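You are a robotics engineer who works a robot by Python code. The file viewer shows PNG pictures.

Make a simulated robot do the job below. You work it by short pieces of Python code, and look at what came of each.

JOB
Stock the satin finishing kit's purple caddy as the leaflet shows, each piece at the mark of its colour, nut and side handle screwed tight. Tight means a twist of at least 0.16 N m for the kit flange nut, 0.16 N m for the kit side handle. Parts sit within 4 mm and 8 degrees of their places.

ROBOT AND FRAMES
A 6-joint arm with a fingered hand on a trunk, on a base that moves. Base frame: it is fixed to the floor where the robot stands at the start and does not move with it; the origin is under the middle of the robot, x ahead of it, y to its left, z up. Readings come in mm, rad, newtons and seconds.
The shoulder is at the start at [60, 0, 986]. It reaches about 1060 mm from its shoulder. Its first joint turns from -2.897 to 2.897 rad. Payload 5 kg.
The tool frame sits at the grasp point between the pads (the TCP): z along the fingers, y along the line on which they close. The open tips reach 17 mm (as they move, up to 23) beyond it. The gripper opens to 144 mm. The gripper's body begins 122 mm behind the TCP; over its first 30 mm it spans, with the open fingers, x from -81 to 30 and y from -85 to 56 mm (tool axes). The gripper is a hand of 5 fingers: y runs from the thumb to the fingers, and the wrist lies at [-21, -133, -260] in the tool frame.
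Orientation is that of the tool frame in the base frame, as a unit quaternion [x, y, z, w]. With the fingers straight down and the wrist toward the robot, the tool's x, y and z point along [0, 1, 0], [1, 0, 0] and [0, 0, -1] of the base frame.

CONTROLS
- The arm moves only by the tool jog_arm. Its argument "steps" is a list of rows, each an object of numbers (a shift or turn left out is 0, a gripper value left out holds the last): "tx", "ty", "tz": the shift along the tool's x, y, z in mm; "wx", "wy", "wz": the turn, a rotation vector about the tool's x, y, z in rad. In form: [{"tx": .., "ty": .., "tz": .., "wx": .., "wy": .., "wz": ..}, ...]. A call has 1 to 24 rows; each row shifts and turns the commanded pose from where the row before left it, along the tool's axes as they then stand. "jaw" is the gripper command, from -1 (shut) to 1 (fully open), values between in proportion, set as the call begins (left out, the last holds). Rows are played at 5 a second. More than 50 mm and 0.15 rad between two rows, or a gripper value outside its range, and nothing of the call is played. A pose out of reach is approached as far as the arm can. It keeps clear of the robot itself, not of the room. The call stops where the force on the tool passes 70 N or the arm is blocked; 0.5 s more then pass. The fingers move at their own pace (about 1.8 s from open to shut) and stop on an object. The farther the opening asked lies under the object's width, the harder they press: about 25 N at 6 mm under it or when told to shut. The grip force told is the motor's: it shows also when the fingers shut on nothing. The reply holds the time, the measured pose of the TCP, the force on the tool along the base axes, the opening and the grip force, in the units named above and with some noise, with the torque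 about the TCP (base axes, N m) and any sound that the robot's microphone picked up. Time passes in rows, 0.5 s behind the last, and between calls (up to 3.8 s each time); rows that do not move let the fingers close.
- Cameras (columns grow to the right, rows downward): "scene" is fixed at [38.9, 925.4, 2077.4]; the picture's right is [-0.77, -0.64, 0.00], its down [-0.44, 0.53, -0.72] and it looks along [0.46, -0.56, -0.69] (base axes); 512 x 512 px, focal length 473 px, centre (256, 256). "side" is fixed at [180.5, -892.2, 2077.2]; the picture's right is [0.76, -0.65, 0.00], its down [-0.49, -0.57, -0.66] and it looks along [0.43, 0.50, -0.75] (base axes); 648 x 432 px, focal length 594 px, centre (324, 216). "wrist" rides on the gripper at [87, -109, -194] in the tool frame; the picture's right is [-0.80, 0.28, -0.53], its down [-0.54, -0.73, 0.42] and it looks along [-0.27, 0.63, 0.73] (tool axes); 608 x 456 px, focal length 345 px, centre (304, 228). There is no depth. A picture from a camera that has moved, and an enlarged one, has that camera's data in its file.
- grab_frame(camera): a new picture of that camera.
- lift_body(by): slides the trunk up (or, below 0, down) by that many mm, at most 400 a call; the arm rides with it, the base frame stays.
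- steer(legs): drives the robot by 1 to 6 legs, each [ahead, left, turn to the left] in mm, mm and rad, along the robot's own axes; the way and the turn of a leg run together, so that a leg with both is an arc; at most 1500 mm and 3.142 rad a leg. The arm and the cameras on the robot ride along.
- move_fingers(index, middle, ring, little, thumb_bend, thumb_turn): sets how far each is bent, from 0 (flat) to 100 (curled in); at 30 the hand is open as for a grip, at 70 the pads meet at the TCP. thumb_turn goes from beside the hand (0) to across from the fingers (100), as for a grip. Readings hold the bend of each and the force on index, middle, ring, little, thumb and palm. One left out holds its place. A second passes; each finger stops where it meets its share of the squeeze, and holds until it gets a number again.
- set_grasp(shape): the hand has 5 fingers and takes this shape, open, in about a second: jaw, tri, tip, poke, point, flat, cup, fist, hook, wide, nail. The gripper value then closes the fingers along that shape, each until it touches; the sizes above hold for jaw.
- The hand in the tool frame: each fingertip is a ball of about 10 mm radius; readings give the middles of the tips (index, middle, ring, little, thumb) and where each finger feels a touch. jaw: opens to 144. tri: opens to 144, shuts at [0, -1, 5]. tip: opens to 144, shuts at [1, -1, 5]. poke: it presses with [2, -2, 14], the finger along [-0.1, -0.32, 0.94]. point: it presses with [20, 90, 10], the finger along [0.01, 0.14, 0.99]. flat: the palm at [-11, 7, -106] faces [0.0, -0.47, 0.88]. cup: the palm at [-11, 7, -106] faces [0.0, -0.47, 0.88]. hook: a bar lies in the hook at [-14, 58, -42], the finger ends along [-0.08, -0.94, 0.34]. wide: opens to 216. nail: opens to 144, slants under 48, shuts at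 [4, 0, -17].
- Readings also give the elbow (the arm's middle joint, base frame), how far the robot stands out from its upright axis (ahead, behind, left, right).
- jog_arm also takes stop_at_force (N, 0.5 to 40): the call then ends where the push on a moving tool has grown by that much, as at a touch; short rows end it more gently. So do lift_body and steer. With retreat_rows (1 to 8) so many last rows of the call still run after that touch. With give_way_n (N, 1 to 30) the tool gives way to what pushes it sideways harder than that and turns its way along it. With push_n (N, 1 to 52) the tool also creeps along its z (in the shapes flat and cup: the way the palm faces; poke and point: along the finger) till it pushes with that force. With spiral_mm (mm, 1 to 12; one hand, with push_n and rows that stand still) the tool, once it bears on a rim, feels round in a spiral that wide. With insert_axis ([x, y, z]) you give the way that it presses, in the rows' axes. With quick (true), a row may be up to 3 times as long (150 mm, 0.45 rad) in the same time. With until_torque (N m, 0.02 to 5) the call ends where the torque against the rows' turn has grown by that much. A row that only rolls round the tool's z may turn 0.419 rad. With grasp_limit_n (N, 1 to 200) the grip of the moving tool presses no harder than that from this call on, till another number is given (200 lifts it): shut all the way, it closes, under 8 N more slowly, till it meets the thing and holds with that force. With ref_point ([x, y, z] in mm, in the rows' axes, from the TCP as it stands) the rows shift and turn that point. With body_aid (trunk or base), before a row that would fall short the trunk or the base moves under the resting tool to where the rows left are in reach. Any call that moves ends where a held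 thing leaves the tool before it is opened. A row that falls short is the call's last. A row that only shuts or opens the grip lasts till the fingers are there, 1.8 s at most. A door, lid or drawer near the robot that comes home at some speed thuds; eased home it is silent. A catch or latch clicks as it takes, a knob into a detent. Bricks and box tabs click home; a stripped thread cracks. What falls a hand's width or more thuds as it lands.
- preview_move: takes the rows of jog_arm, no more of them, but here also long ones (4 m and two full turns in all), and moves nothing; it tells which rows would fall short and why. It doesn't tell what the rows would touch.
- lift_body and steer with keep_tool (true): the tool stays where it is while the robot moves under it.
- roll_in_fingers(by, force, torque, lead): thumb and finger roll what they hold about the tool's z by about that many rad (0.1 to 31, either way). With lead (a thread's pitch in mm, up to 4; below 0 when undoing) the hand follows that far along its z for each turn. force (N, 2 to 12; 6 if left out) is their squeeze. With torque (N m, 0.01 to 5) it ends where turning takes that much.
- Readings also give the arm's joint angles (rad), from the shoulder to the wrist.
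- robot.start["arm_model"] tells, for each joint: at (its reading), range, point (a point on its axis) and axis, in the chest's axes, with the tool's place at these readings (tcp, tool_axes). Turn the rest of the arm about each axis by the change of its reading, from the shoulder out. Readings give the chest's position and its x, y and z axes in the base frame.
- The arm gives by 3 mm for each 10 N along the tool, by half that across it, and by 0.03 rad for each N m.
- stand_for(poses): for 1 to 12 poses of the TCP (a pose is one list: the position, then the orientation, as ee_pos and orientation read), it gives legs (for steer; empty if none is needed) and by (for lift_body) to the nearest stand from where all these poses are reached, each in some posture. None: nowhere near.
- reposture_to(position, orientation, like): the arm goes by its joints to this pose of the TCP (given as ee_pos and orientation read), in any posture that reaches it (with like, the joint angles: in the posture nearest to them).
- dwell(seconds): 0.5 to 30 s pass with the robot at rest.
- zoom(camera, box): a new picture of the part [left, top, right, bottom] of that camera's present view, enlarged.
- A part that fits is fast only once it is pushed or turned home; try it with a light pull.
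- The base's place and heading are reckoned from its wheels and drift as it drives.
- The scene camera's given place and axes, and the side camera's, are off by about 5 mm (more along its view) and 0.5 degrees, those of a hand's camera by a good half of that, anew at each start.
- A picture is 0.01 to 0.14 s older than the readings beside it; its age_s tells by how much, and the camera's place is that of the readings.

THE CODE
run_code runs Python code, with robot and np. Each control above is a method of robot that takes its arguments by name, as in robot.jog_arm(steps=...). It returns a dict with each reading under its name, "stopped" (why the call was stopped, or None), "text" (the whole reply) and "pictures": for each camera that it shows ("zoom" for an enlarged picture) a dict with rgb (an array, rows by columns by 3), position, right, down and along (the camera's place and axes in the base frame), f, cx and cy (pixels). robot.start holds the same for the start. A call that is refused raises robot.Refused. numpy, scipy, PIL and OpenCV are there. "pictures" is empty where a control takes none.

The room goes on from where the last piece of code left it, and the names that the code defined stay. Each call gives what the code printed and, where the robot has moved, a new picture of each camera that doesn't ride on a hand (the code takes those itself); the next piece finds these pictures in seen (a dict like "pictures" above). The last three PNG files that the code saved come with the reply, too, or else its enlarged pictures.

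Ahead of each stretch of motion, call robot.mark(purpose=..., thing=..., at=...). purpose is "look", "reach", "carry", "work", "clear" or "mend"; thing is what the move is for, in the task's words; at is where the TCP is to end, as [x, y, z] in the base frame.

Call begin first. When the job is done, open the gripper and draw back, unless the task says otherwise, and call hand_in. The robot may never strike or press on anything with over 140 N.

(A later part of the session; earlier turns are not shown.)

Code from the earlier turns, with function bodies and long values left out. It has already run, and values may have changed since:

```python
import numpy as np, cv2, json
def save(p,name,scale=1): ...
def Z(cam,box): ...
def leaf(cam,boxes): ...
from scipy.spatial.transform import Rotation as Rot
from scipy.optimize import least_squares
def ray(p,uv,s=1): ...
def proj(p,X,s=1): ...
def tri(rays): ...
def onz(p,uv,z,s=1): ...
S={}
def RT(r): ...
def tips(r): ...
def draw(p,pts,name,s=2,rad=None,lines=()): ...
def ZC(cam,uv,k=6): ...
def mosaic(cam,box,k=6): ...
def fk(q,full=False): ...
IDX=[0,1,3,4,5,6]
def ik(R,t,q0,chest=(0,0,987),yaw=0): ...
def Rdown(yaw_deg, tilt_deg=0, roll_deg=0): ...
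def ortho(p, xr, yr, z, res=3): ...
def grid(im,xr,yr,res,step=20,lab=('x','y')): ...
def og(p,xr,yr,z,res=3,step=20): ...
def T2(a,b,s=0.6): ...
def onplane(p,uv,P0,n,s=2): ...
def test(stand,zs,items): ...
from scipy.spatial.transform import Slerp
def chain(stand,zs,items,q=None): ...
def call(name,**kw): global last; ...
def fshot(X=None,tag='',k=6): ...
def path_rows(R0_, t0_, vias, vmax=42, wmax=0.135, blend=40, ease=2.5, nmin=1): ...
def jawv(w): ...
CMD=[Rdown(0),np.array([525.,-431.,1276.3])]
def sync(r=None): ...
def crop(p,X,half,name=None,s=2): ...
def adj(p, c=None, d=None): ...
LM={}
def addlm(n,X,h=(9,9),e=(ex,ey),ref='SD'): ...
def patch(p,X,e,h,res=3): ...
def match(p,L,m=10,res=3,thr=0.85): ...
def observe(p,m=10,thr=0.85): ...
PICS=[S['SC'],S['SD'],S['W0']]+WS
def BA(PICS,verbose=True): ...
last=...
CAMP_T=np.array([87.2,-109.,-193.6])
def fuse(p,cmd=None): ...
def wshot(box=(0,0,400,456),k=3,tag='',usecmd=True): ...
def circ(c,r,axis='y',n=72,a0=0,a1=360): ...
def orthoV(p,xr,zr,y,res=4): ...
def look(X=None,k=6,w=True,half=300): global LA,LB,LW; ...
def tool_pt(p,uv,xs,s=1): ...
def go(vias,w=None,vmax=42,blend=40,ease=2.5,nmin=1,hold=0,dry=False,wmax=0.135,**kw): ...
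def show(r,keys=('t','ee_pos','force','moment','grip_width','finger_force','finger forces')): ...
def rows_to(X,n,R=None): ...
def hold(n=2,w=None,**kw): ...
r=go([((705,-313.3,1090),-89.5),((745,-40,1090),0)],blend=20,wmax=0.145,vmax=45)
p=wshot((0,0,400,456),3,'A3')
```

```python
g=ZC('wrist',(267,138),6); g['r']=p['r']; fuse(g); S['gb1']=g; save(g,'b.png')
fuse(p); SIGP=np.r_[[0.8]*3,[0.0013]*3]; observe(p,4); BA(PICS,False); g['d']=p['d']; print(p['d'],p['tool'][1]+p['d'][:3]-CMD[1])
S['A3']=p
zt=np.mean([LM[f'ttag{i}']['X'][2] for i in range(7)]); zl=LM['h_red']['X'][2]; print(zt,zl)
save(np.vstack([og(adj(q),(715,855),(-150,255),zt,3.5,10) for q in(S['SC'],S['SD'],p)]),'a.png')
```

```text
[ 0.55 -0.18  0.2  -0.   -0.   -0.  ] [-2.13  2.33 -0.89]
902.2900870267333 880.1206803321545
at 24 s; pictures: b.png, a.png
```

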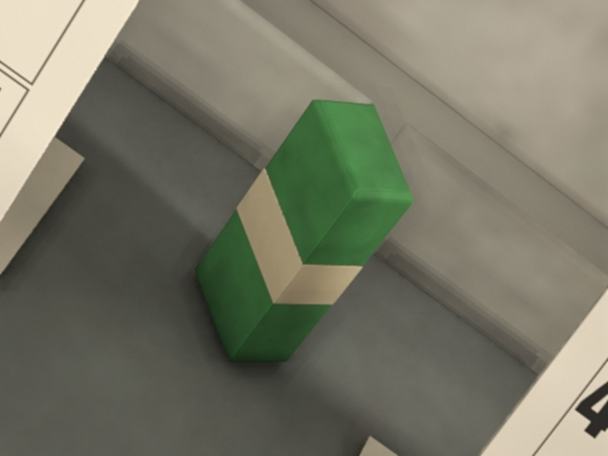

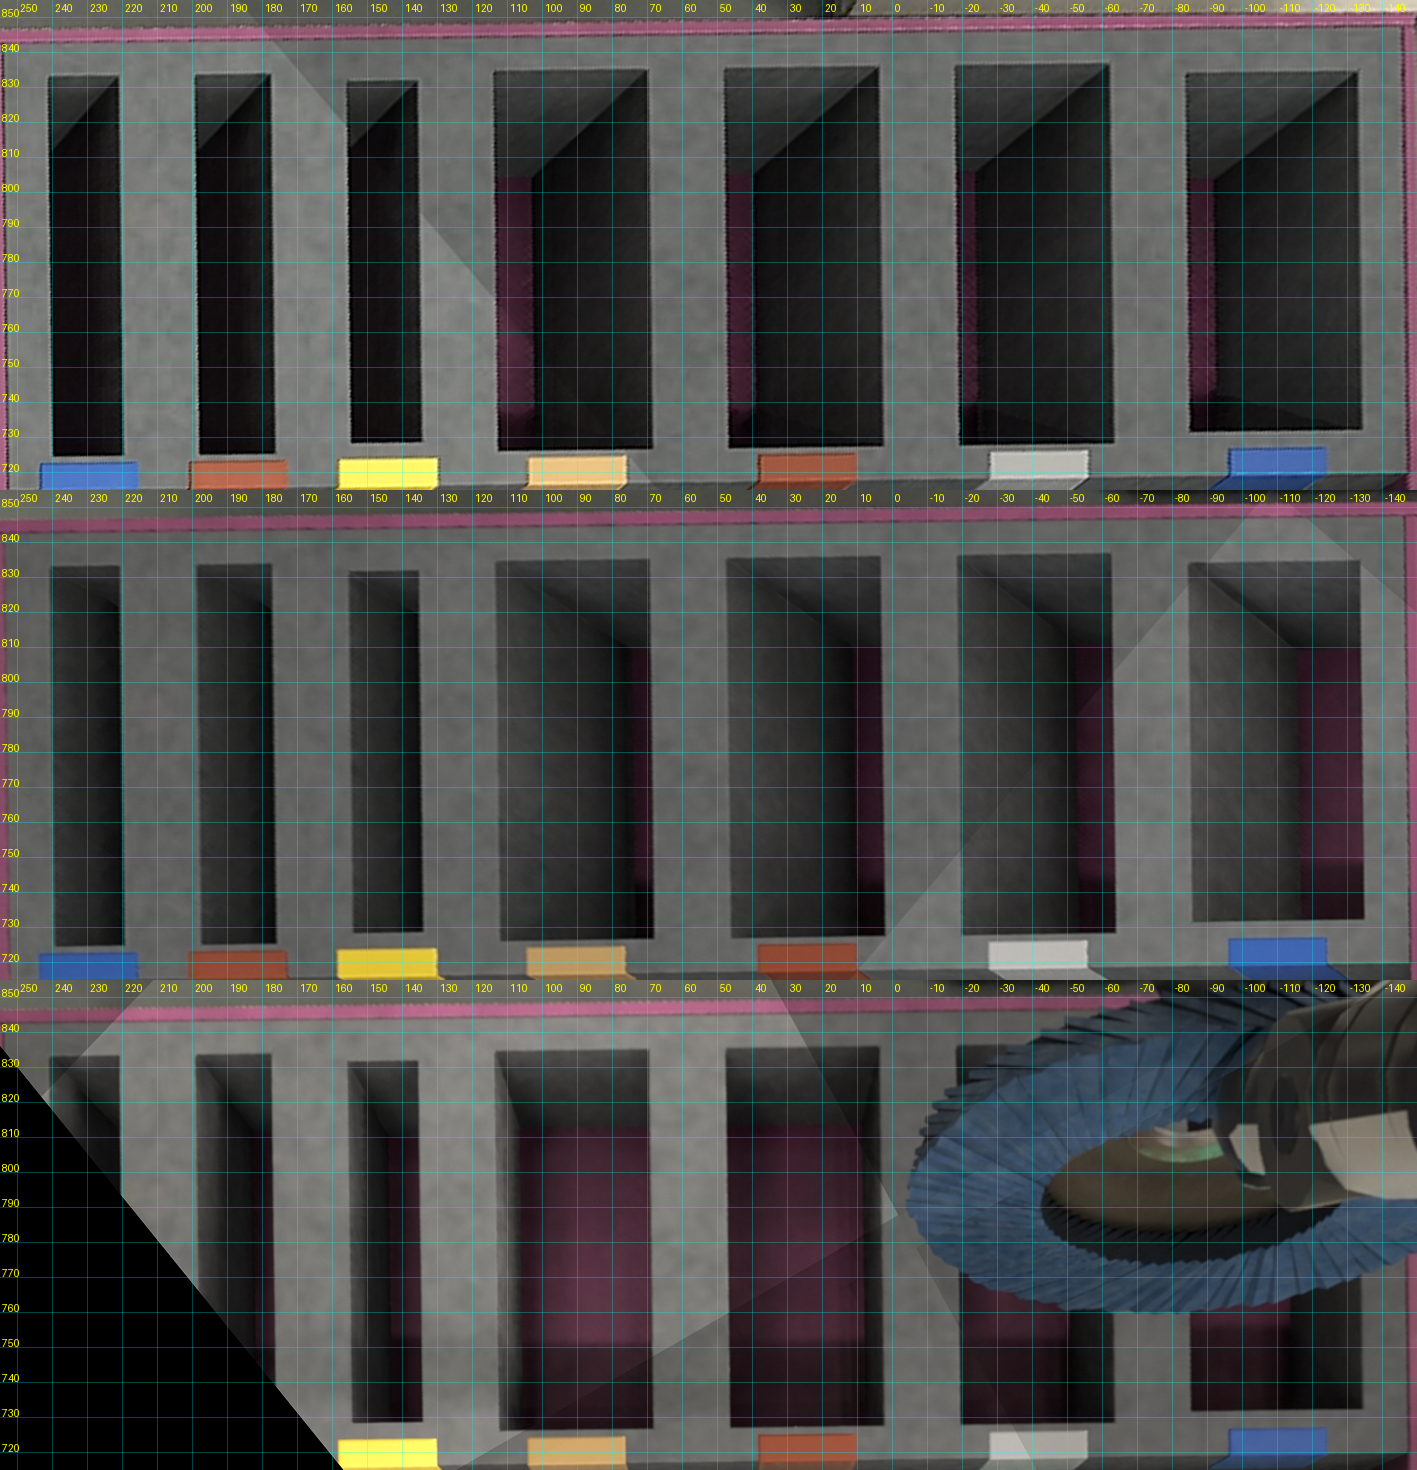

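```python
SLOT=[(779,230.3),(779.5,187.6),(780.2,145.1),(780.7,91),(781.5,25.2),(782.2,-40.7),(783.2,-109.2)]
CMD[1]=p['tool'][1]+p['d'][:3]
r=go([((775,205,1055),82),((779,230,1022),90.6)],wmax=0.145); print(r['fingertips'])
look((779,230,960))
```

```text
t 26.8 | ee_pos [779.9, 227.7, 1020.8] | force [0.2, -0.7, -1.4] | moment [0.03, 0.0, 0.03] | grip_width 9.8 | finger_force 25.1 | finger forces [9.0, 11.4, 0.0, 0.0, 20.7, 0.0] | yaw 90.7 tilt 0.4
    touch: [[11.8, 6.7, 4.9], [-12.1, 4.4, 3.8], -, -, [0.4, -4.5, 2.9]]
    meas-cmd [ 0.9 -2.3 -1.2] [-0.23  0.34  0.09]
[[12.3, 13.3, 4.2], [-13.7, 12.1, 4.2], [-36.1, -6.3, -93.1], [-53.6, -8.7, -101.6], [0.8, -11.2, 3.2]]
at 27 s; pictures: scene, side, b.png, c.png, a.png
```

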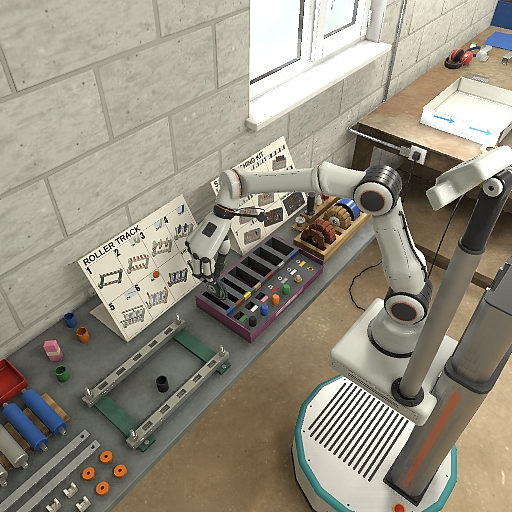

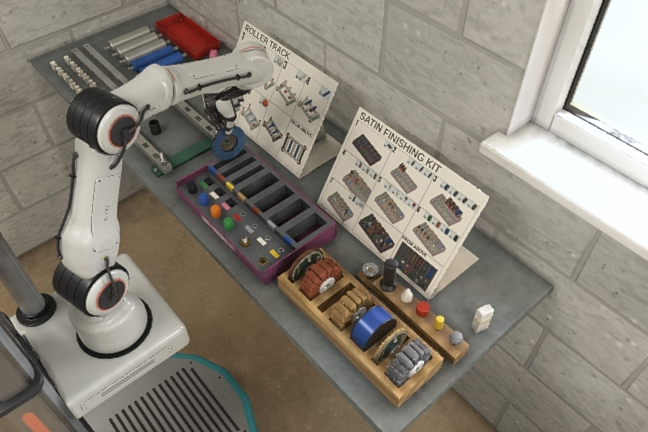

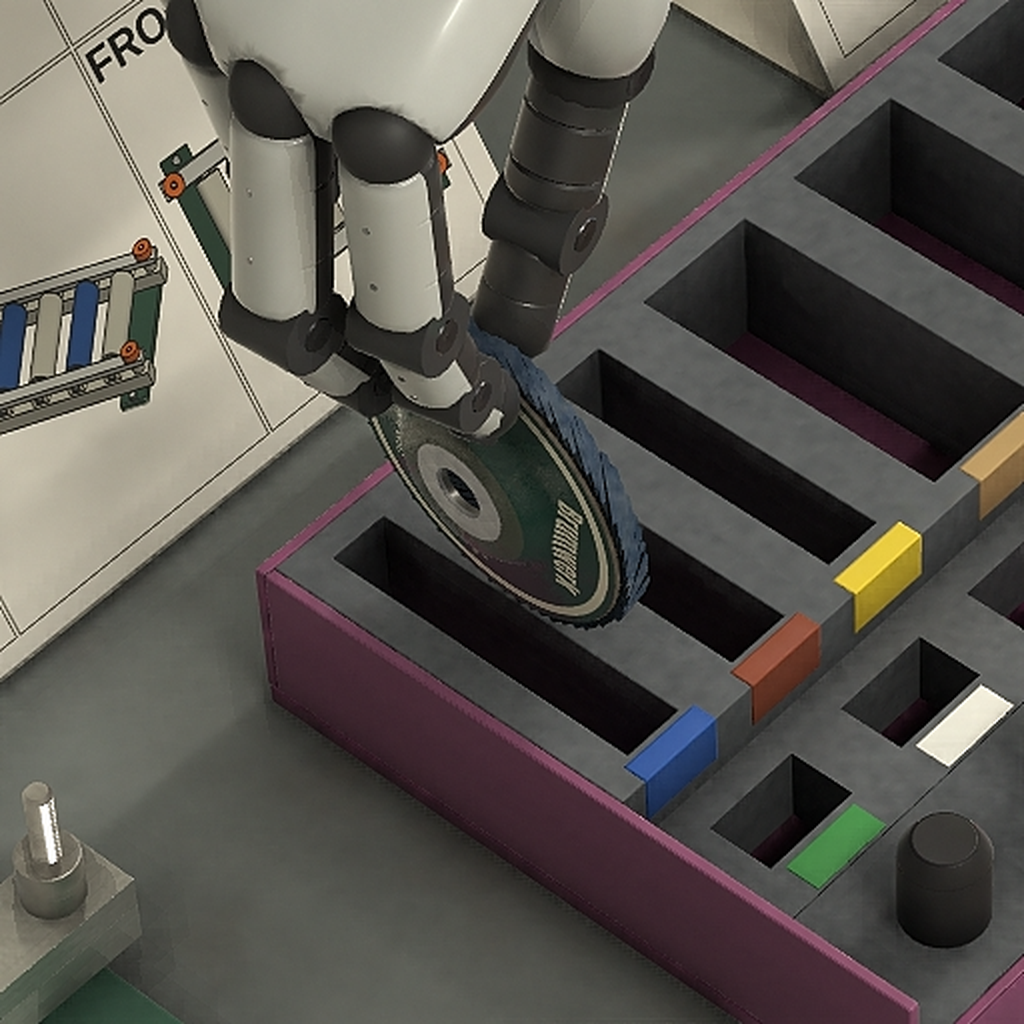

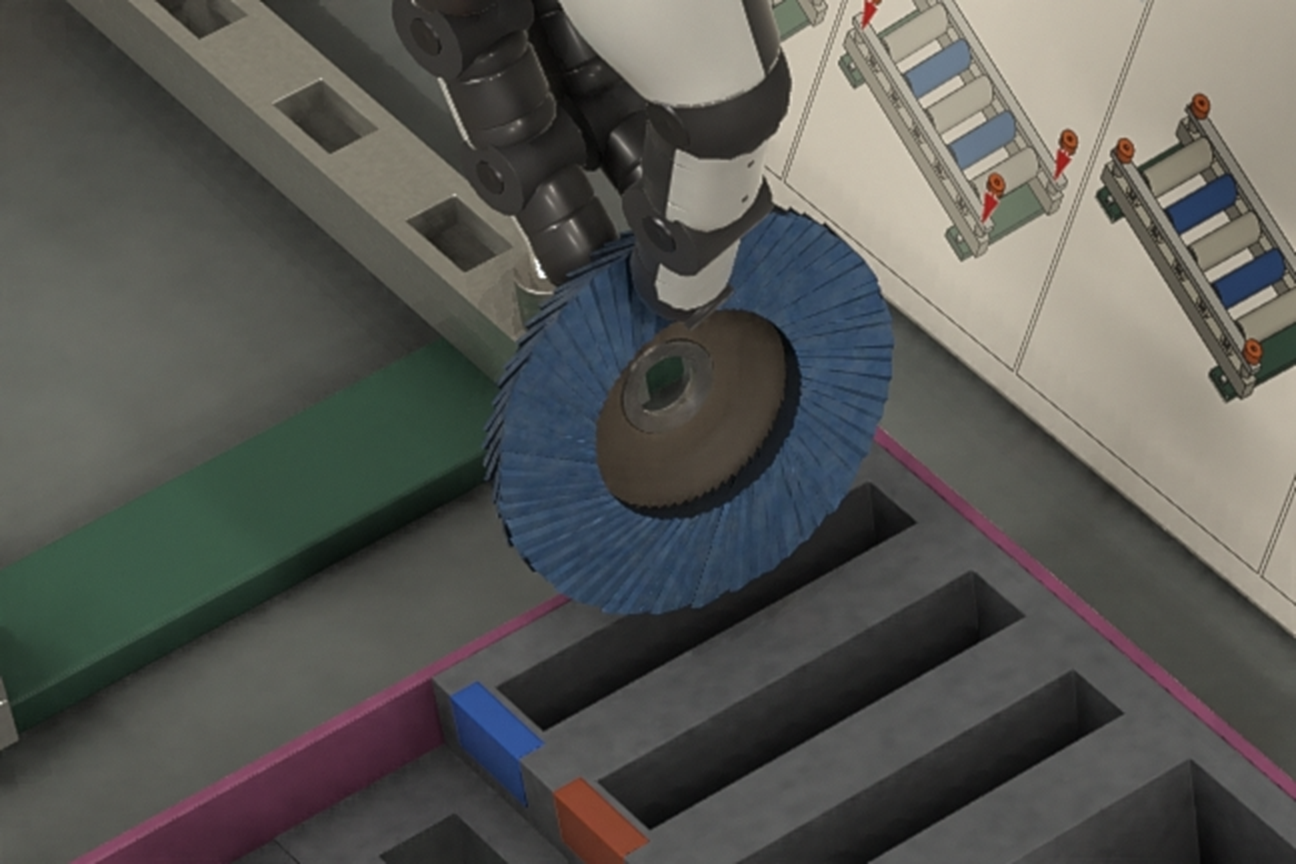

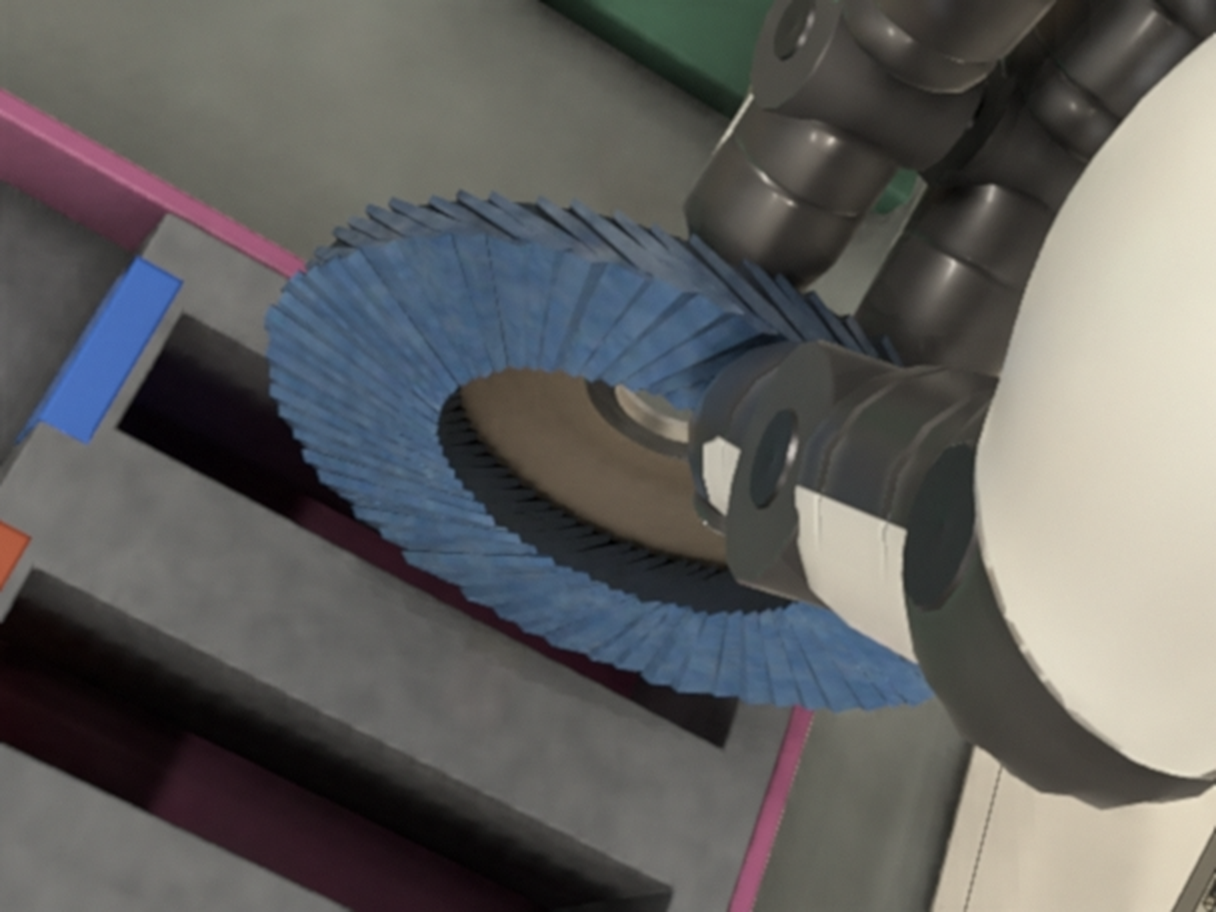

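```python
def basis(n):
    a=np.cross(n,[0,0,1.] if abs(n[2])<0.9 else [1.,0,0]); a/=np.linalg.norm(a); return a,np.cross(n,a)
def ring(c,n,r,N=240):
    a,b=basis(n); t=np.linspace(0,2*np.pi,N+1)[:,None]; return c+r*(np.cos(t)*a+np.sin(t)*b)
def pdist(q,uv):
    A=q[:-1][None];D=np.diff(q,axis=0)[None];U=np.array(uv,float)[:,None]
    s=np.clip(((U-A)*D).sum(-1)/(D*D).sum(-1),0,1); E=U-A-s[...,None]*D; d=np.linalg.norm(E,axis=-1); k=d.argmin(1); i=np.arange(len(uv))
    return d[i,k]*np.sign(D[0,k,0]*E[i,k,1]-D[0,k,1]*E[i,k,0])
def fitrings(c0,n0,rings,obs,sn=0.3,verbose=True):
    # rings: name:(r,sig_r,offset,sig_o); obs: (picture,scale,ring,points)
    names=list(rings); n0=np.array(n0,float);n0/=np.linalg.norm(n0); a,b=basis(n0)
    def un(x):
        n=n0+x[3]*a+x[4]*b; n/=np.linalg.norm(n); return x[:3],n,{k:(x[5+2*i],x[6+2*i]) for i,k in enumerate(names)}
    def f(x):
        c,n,rr=un(x); out=[x[3:5]/sn]
        for k in names: out.append([(rr[k][0]-rings[k][0])/rings[k][1],(rr[k][1]-rings[k][2])/rings[k][3]])
        for p,s,k,uv in obs:
            sc=((c-p['position'])@p['along'])/p['f']/s
            out.append(pdist(proj(p,ring(c+n*rr[k][1],n,rr[k][0]),s),uv)*sc/0.4)
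        return np.concatenate(out)
    s=least_squares(f,np.r_[c0,0,0,np.array([[rings[k][0],rings[k][2]] for k in names]).ravel()],loss='soft_l1'); c,n,rr=un(s.x)
    if verbose: print('centre',c,'normal',n.round(3).tolist(),{k:np.round(v,1).tolist() for k,v in rr.items()},'rms',np.sqrt(np.mean(s.fun**2))*0.4)
    return c,n,rr
def drawrings(fit,pics,names='bca'):
    c,n,rr=fit
    for p,nm in zip(pics,names): draw(p,[],nm+'.png',2,lines=[ring(c+n*o,n,r,90) for r,o in rr.values()])
DR={'out':(52.5,1,0,.01),'in':(27,2,0,1),'ring':(47,2,9.5,2),'hub':(14.5,2,17,3)}
fit=fitrings((779,222,968),(0,1,-0.1),DR,[
 (LB,2,'out',[(891,335),(882,410),(850,480),(790,550),(720,597),(640,613),(570,597),(520,555),(500,490),(850,245),(800,213),(560,310)]),
 (LB,2,'in',[(801,375),(772,455),(720,504),(670,519),(620,500),(598,440),(770,318)]),
 (LA,2,'ring',[(617,570),(605,610),(580,617),(520,587),(460,537),(400,465),(562,440),(601,510)]),
 (LA,2,'hub',[(417,462),(428,443),(500,525),(487,542),(445,517),(480,478)]),
 (LW,2,'out',[(268,330),(300,445),(405,555),(520,620),(680,692),(800,710),(900,705),(350,253),(450,234),(560,252),(680,290)]),
 (LW,2,'in',[(440,420),(460,385),(520,368),(470,495),(560,565),(650,602),(740,614)])])
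drawrings(fit,[LA,LB,LW])
```

```text
centre [781.15 223.51 966.34] normal [0.042, 0.997, -0.071] {'out': [52.5, 0.0], 'in': [27.5, -0.0], 'ring': [48.3, 5.7], 'hub': [16.0, 16.8]} rms 0.35042828323739733
at 27 s; pictures: b.png, c.png, a.png
```

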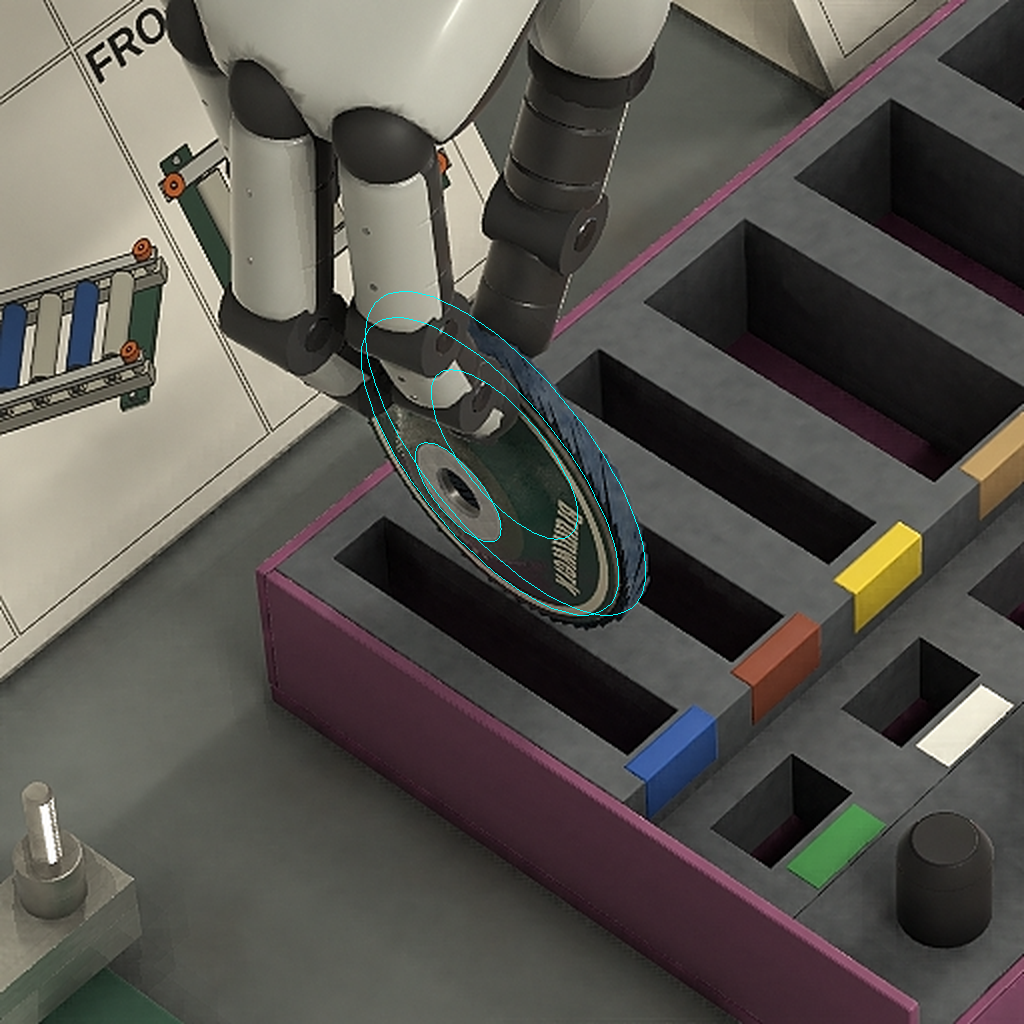

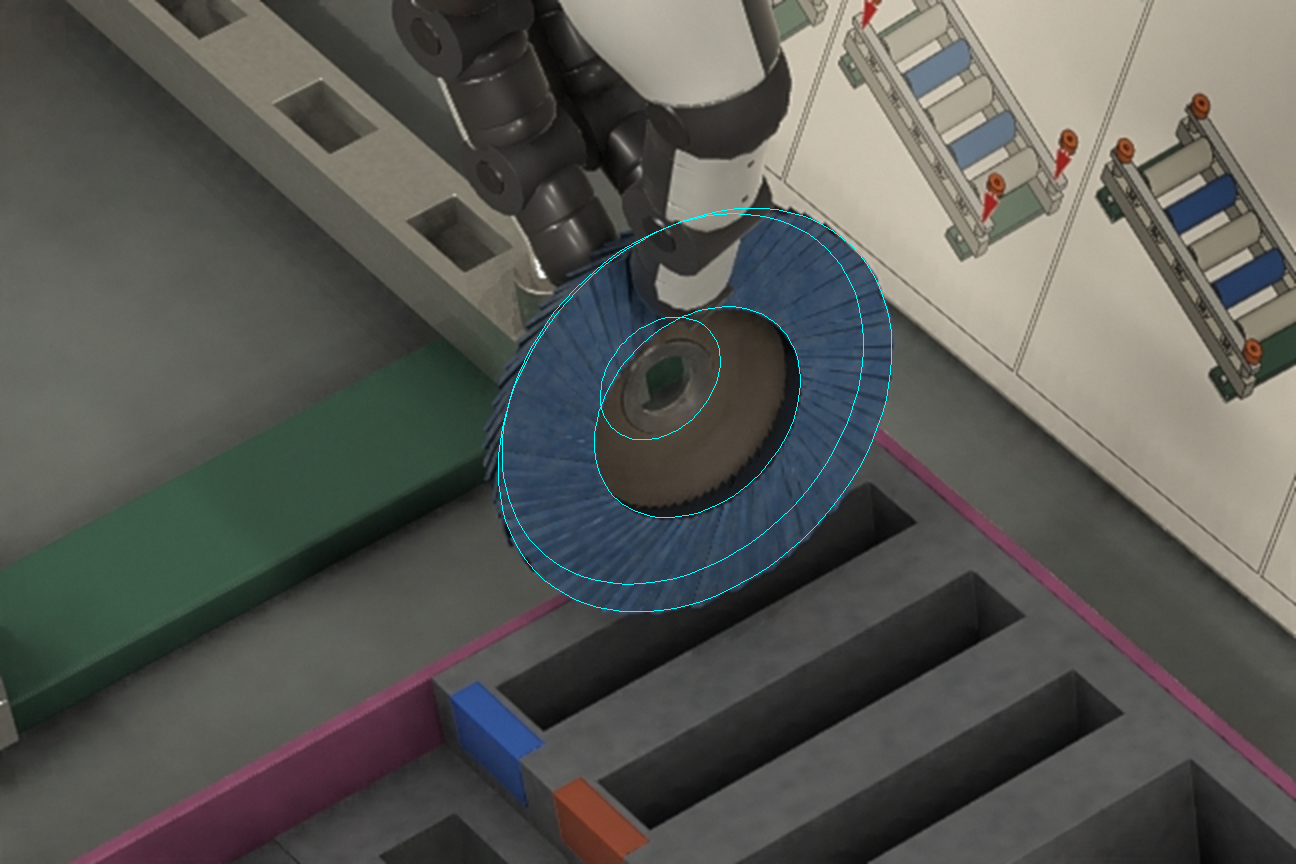

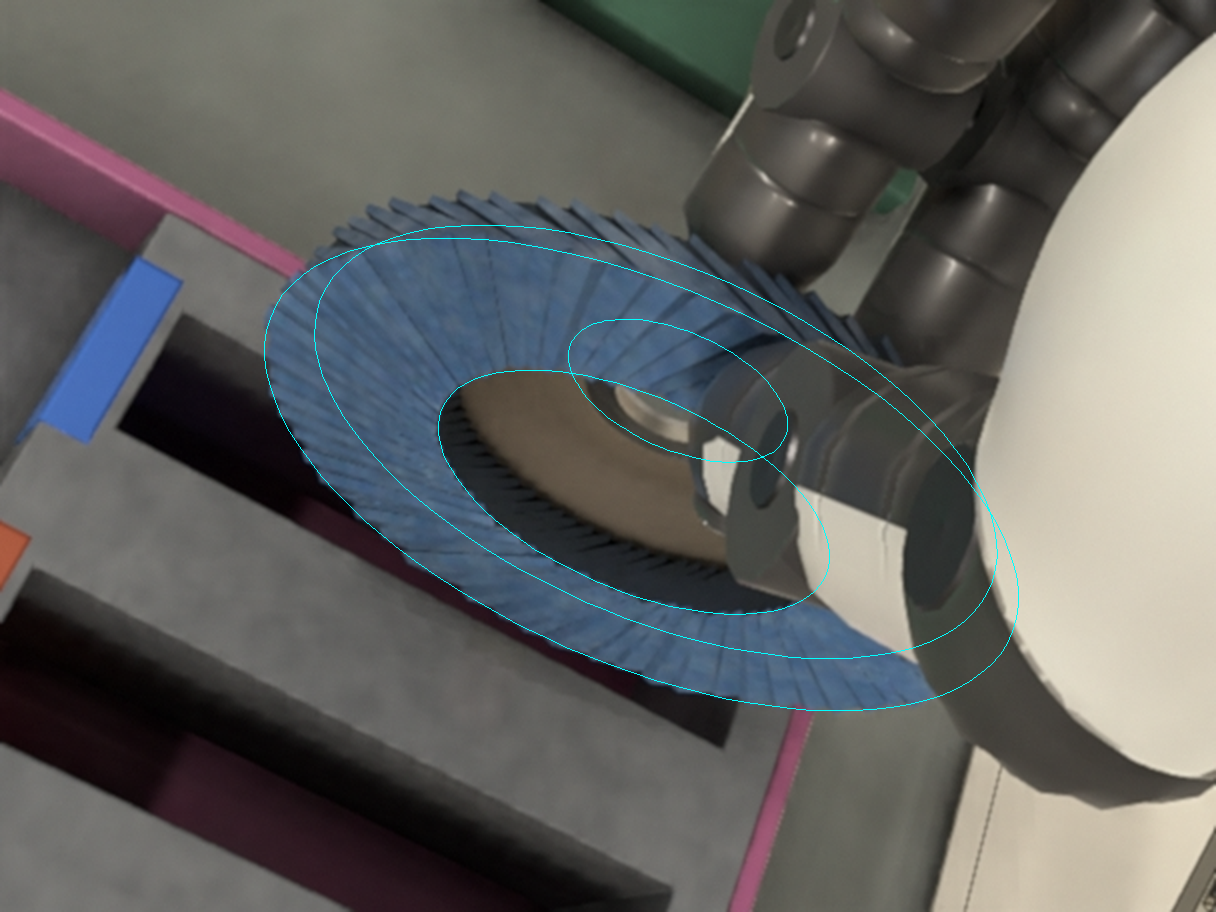

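```python
def align(n,n2):
    n=np.array(n,float)/np.linalg.norm(n); n2=np.array(n2,float)/np.linalg.norm(n2); v=np.cross(n,n2); s=np.linalg.norm(v)
    return Rot.from_rotvec(v/max(s,1e-9)*np.arctan2(s,n@n2)).as_matrix()
def poser(c,A):
    R1=A@CMD[0]; off=A@(CMD[1]-np.array(c,float))
    return lambda X:(np.array(X,float)+off,R1)
NS=np.array([-0.0105,1,0])
c,n,_=fit; pz=poser(c,align(n,NS)); x,y=SLOT[0]
r=go([pz((x,y-5.5,958)),pz((x,y-8.3,935)),pz((x,y-8.3,903))],stop_at_force=4,vmax=14,blend=5); print(r['fingertips'])
look((779,230,930))
```

```text
t 30.1 | ee_pos [778.7, 224.6, 960.9] | force [0.1, 0.2, 0.1] | moment [0.0, 0.04, -0.01] | grip_width 9.6 | finger_force 25.1 | finger forces [9.4, 11.5, 0.0, 0.1, 21.1, 0.0] | yaw 93.7 tilt 4.0
    touch: [[11.6, 6.2, 4.6], [-12.7, 5.1, 4.1], -, -, [-0.2, -4.5, 2.2]] / stopped in row 7: the force on the tool changed by as much as was asked; the commanded pose now lies on the row's line, as far along as the tool got
    cmd [776.65 224.4  960.9 ]
[[12.3, 13.3, 4.2], [-13.7, 12.1, 4.2], [-36.1, -6.3, -93.1], [-53.6, -8.7, -101.6], [0.8, -11.2, 3.2]]
at 30 s; pictures: scene, side, b.png, c.png, a.png
```

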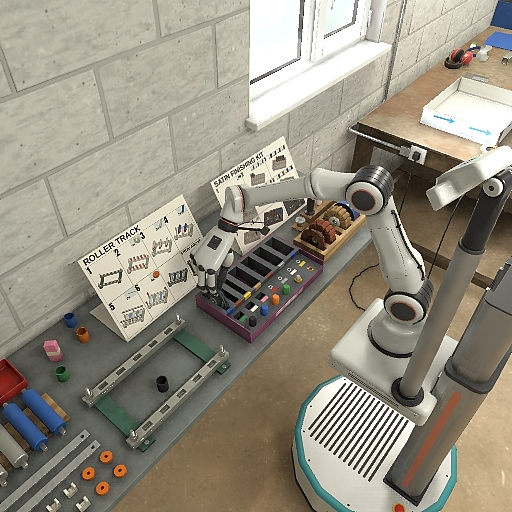

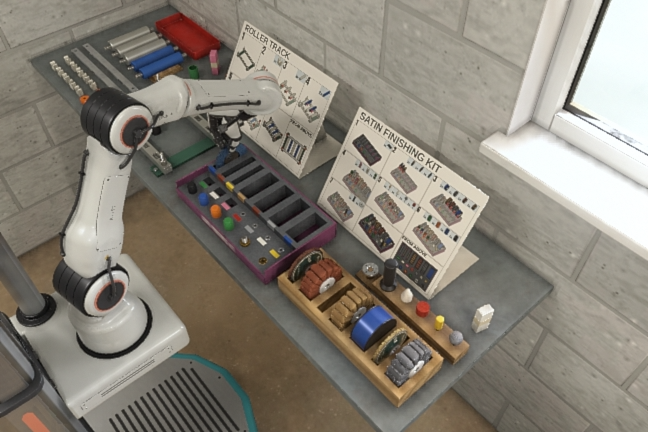

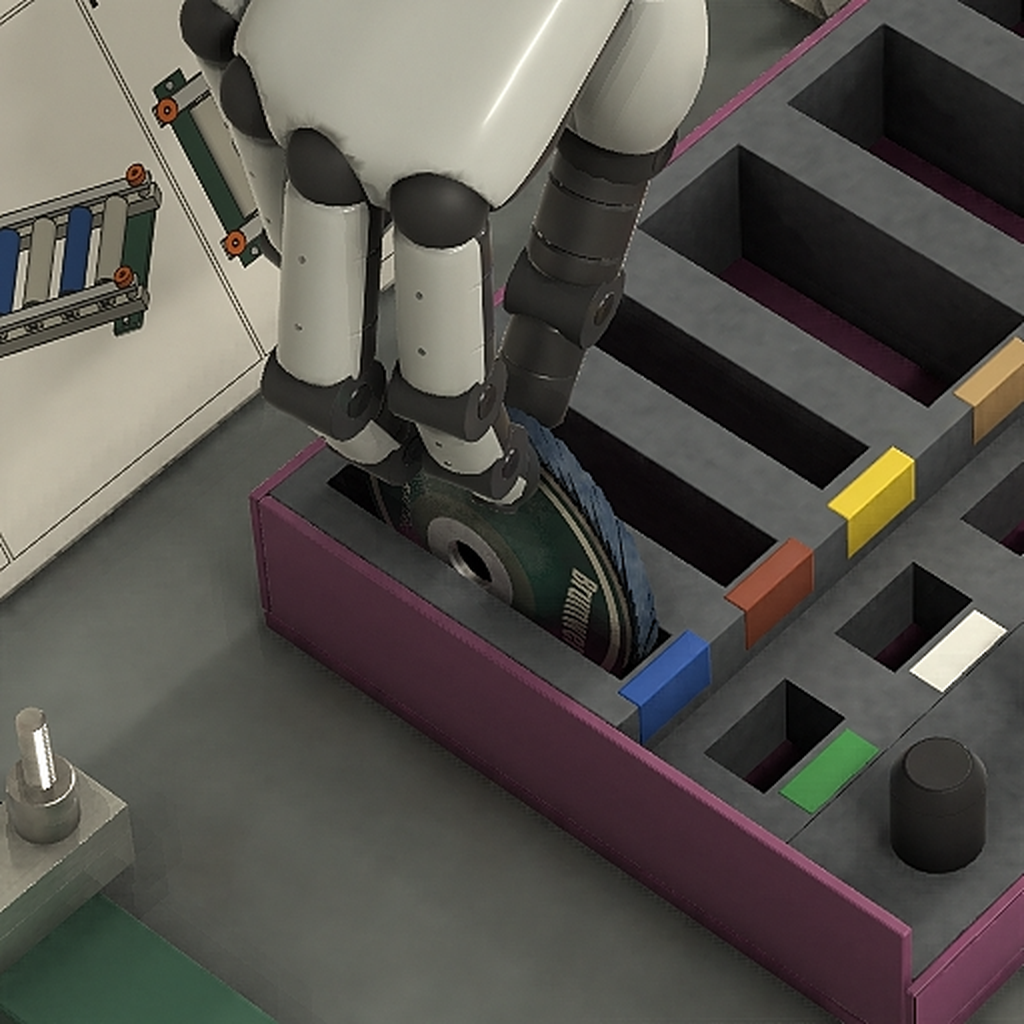

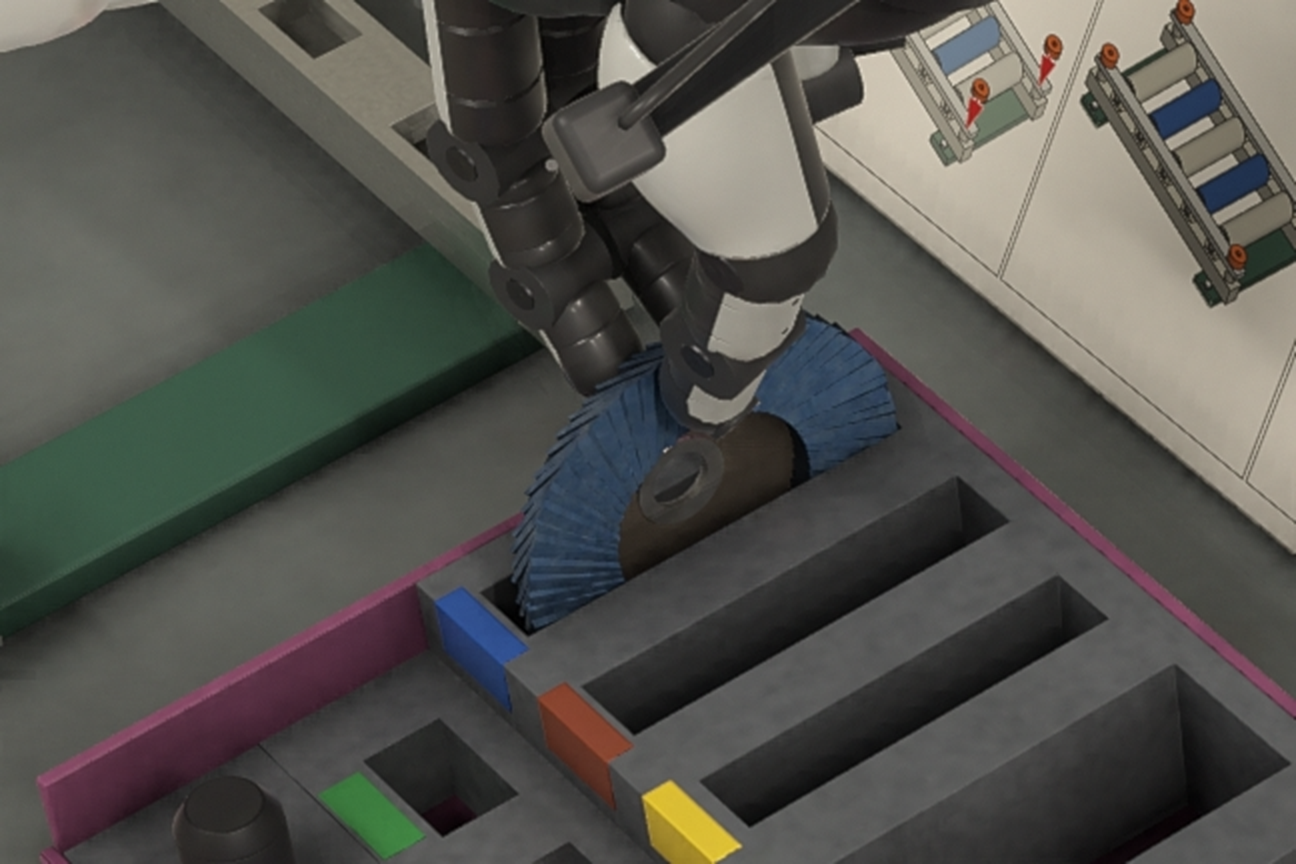

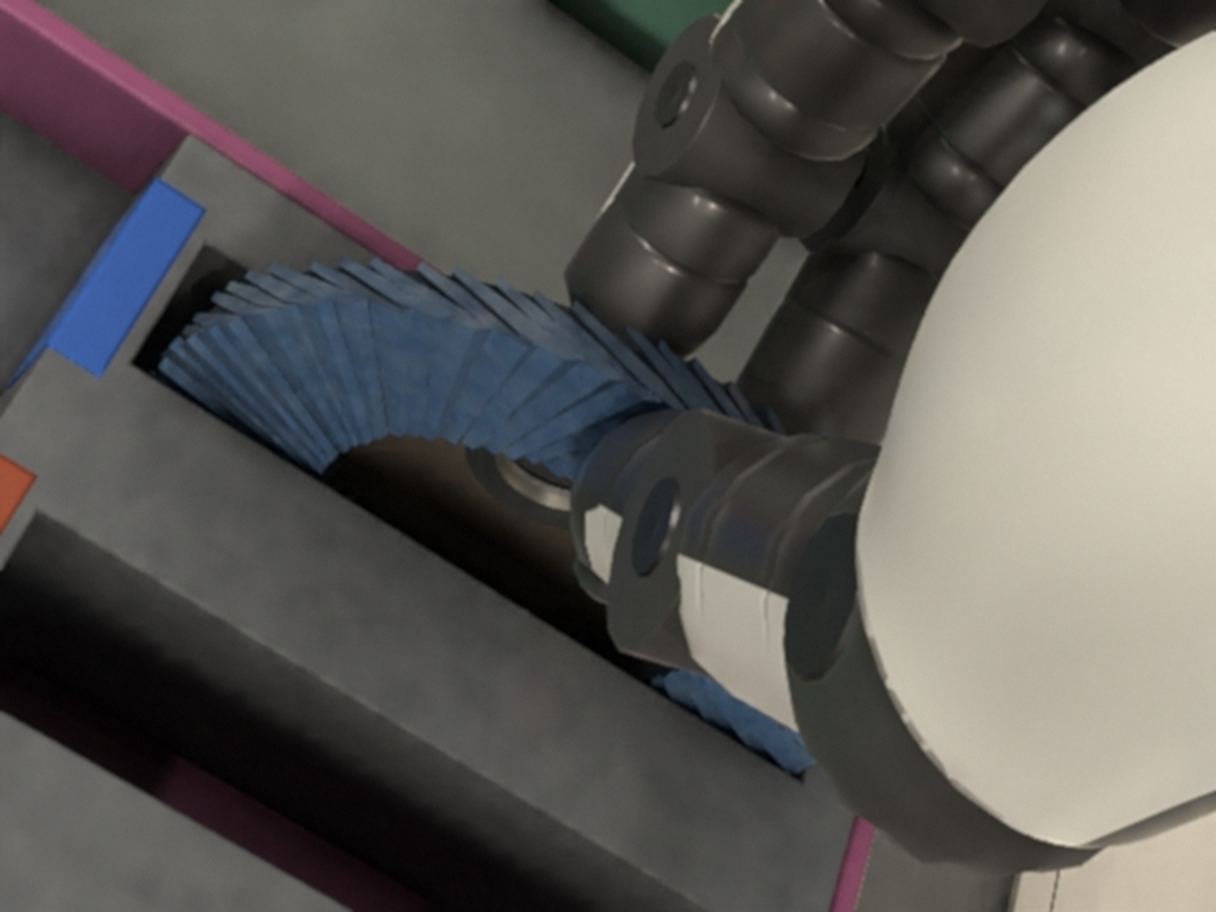

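```python
def chain(items,q=None,n=8):
    q=np.array(last['joint angles']) if q is None else q; ch=np.array(last['chest position']); A=np.array(last['chest axes']); yaw=np.arctan2(A[0][1],A[0][0])
    Rc,tc=CMD[0],CMD[1]
    for X,Rt in items:
        if np.isscalar(Rt): Rt=Rdown(Rt)
        sl=Slerp([0,1],Rot.from_matrix([Rc,Rt])); em=0
        for s in np.linspace(0,1,n+1)[1:]:
            q,e=ik(sl(s).as_matrix(),tc+(np.array(X)-tc)*s,q,chest=ch,yaw=yaw); em=max(em,e)
        Rc,tc=Rt,np.array(X,float); print(np.round(X),np.round(q[IDX],2),'err',round(e,1),round(em,1))
    return q
chain([((776,224,1000),90),((703,-204,1000),90.6),((703,-204,954),90.6),((703,-204,1085),90.6),((745,0,1085),0),((775,170,1050),-80),((779,185,1020),-89.4),((779,185,955),-89.4)])
```

```text
[ 776  224 1000] [-0.24  0.32  1.66  0.35  1.3  -2.01] err 0.0 0.0
[ 703 -204 1000] [ 0.58  0.33  1.65 -0.08  1.89 -2.88] err 0.0 0.0
[ 703 -204  954] [ 0.58  0.37  1.71 -0.02  1.77 -2.88] err 0.0 0.0
[ 703 -204 1085] [ 0.58  0.28  1.51 -0.21  2.14 -2.92] err 0.0 0.0
[ 745    0 1085] [-0.05 -0.3   2.13 -0.25  0.77 -0.12] err 0.0 0.0
[ 775  170 1050] [-0.63  0.37  1.47 -1.22  1.97  1.45] err 0.0 0.0
[ 779  185 1020] [-0.64  0.48  1.38 -1.21  2.07  1.55] err 0.0 0.0
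[779 185 955] [-0.64  0.53  1.47 -1.12  1.89  1.71] err 0.0 0.0
at 30 s; pictures: none, as the robot has not moved
```

```python
SKIP=set()
def pnp(p,m=6):
    p['d']=np.zeros(6) if p.get('d') is None else p['d']
    for mm in(m,2):
        observe(p,mm); names=[n for n in p['obs'] if n not in SKIP and sum(n in q.get('obs',()) for q in PICS if q is not p)>=2]
        if len(names)<3: print('few marks',names); return False
        X=np.array([LM[n]['X'] for n in names]); uv=np.array([p['obs'][n] for n in names])
        def f(d):
            q=adj(p,None,d); dist=(X-q['position'])@q['along']
            return np.r_[d/(SIGP*np.r_[[PS]*3,[PS]*3]),((proj(q,X)-uv)*(dist/q['f'])[:,None]/0.2).ravel()]
        s=least_squares(f,p['d'],loss='cauchy',f_scale=2); p['d']=s.x
    e=np.linalg.norm(s.fun[6:].reshape(-1,2),axis=1)*0.2
    for n,ee in zip(names,e):
        if ee>0.9: del p['obs'][n]
    print('marks',len(names),'med',np.median(e).round(2),'bad',[n for n,ee in zip(names,e) if ee>0.9],'d',p['d'][:3],np.degrees(p['d'][3:]))
    return True
PS=1.5
def toolpose(p):
    R,t=p['tool']; dR=Rot.from_rotvec(p['d'][3:]).as_matrix(); c=t+R@CAMP_T
    return dR@R,c+p['d'][:3]-dR@R@CAMP_T
def locate(tag='',box=(0,0,400,440),k=3,keep=True,setcmd=True,name='a.png'):
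    global LW,LP
    p=wshot(box,k,tag,usecmd=False); ok=pnp(p); LP=p; LW=adj(p); save(p,name)
    R,t=toolpose(p); print('true-cmd',t-CMD[1],np.degrees(Rot.from_matrix(R@CMD[0].T).as_rotvec()))
    if ok and keep: PICS.append(p)
    if ok and setcmd: CMD[0],CMD[1]=R,t
    return p
robot.mark(purpose='clear',thing='blue flap disc',at=[776,224,1000])
r=hold(1,w=26); print(r['fingertips'])
robot.mark(purpose='reach',thing='brown flap disc',at=[703,-204,954])
r=go([((776.6,223,1015),None),((703,-204,1015),90.6),((703,-204,990),90.6)],blend=25,w=18); print(r['fingertips'])
p=locate('A4'); BA(PICS); look((703,-204,960),w=False)
```

```text
t 31.6 | ee_pos [778.8, 224.5, 960.7] | force [0.0, 0.8, 0.7] | moment [-0.01, -0.05, -0.01] | grip_width 24.9 | finger_force 0.1 | finger forces [0.0, 0.0, 0.1, 0.0, 0.1, 0.0] | yaw 93.6 tilt 4.1
    mean force: [0.08, -0.19, 0.41]
[[11.8, 21.7, 5.7], [-13.0, 22.2, 4.8], [-35.0, -10.3, -82.9], [-52.2, -10.6, -88.6], [0.2, -23.7, 4.5]]
t 35.5 | ee_pos [703.6, -205.4, 990.0] | force [0.2, 0.8, 0.9] | moment [0.0, 0.0, 0.02] | grip_width 18.8 | finger_force 0.1 | finger forces [0.0, 0.1, 0.0, 0.1, 0.0, 0.1] | yaw 90.6 tilt 0.0
    meas-cmd [ 0.6 -1.4  0. ] [ 0.    0.   -0.03]
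[[11.8, 19.0, 5.9], [-13.0, 18.7, 4.2], [-35.6, -10.1, -77.3], [-52.2, -10.5, -87.6], [-0.5, -21.1, 4.1]]
marks 22 med 0.09 bad ['rackFL'] d [-0.37 -0.74  0.52] [ 0.04  0.02 -0.03]
true-cmd [ 1.5  -1.55  0.1 ] [ 0.1  -0.02  0.03]
rms mm 0.08163701007315445
scene [0.27 4.01 2.75] [-0.04  0.1  -0.66]
side [3.06 0.7  3.08] [-0.03 -0.37 -0.01]
wrist [ 1.38  0.4  -2.2 ] [ 0.14 -0.12 -0.03]
None 63 [ 3.48 -1.53  0.4 ] [-0.03  0.01  0.14]
A0 70 [-0.33  0.15 -0.29] [ 0.09  0.   -0.04]
A1 41 [-0.23 -0.04 -0.45] [-0.02  0.05  0.07]
A2 26 [-0.1   0.14  0.12] [ 0.01 -0.04  0.03]
A3 25 [ 0.7  -0.05  0.05] [-0.05 -0.03 -0.05]
A4 21 [-0.09 -0.18  0.28] [ 0.01  0.   -0.01]
h_red [695.65  52.78 880.1 ] +- [0.76 0.78 2.72]
h_yel [ 697.71 -109.81  880.05] +- [0.59 0.59 2.72]
h_handle [ 642.46 -108.15  879.98] +- [0.61 0.64 2.74]
tag_green [676.   211.04 880.33] +- [0.99 1.02 2.74]
rk_blL [ 649.84 -307.34  895.86] +- [0.52 0.52 2.71]
rk_blR [ 649.45 -329.65  896.01] +- [0.53 0.53 2.72]
sf00 [914.34 -67.35 900.77] +- [0.81 0.79 2.76]
at 35 s; pictures: scene, side, a.png, b.png, c.png
```

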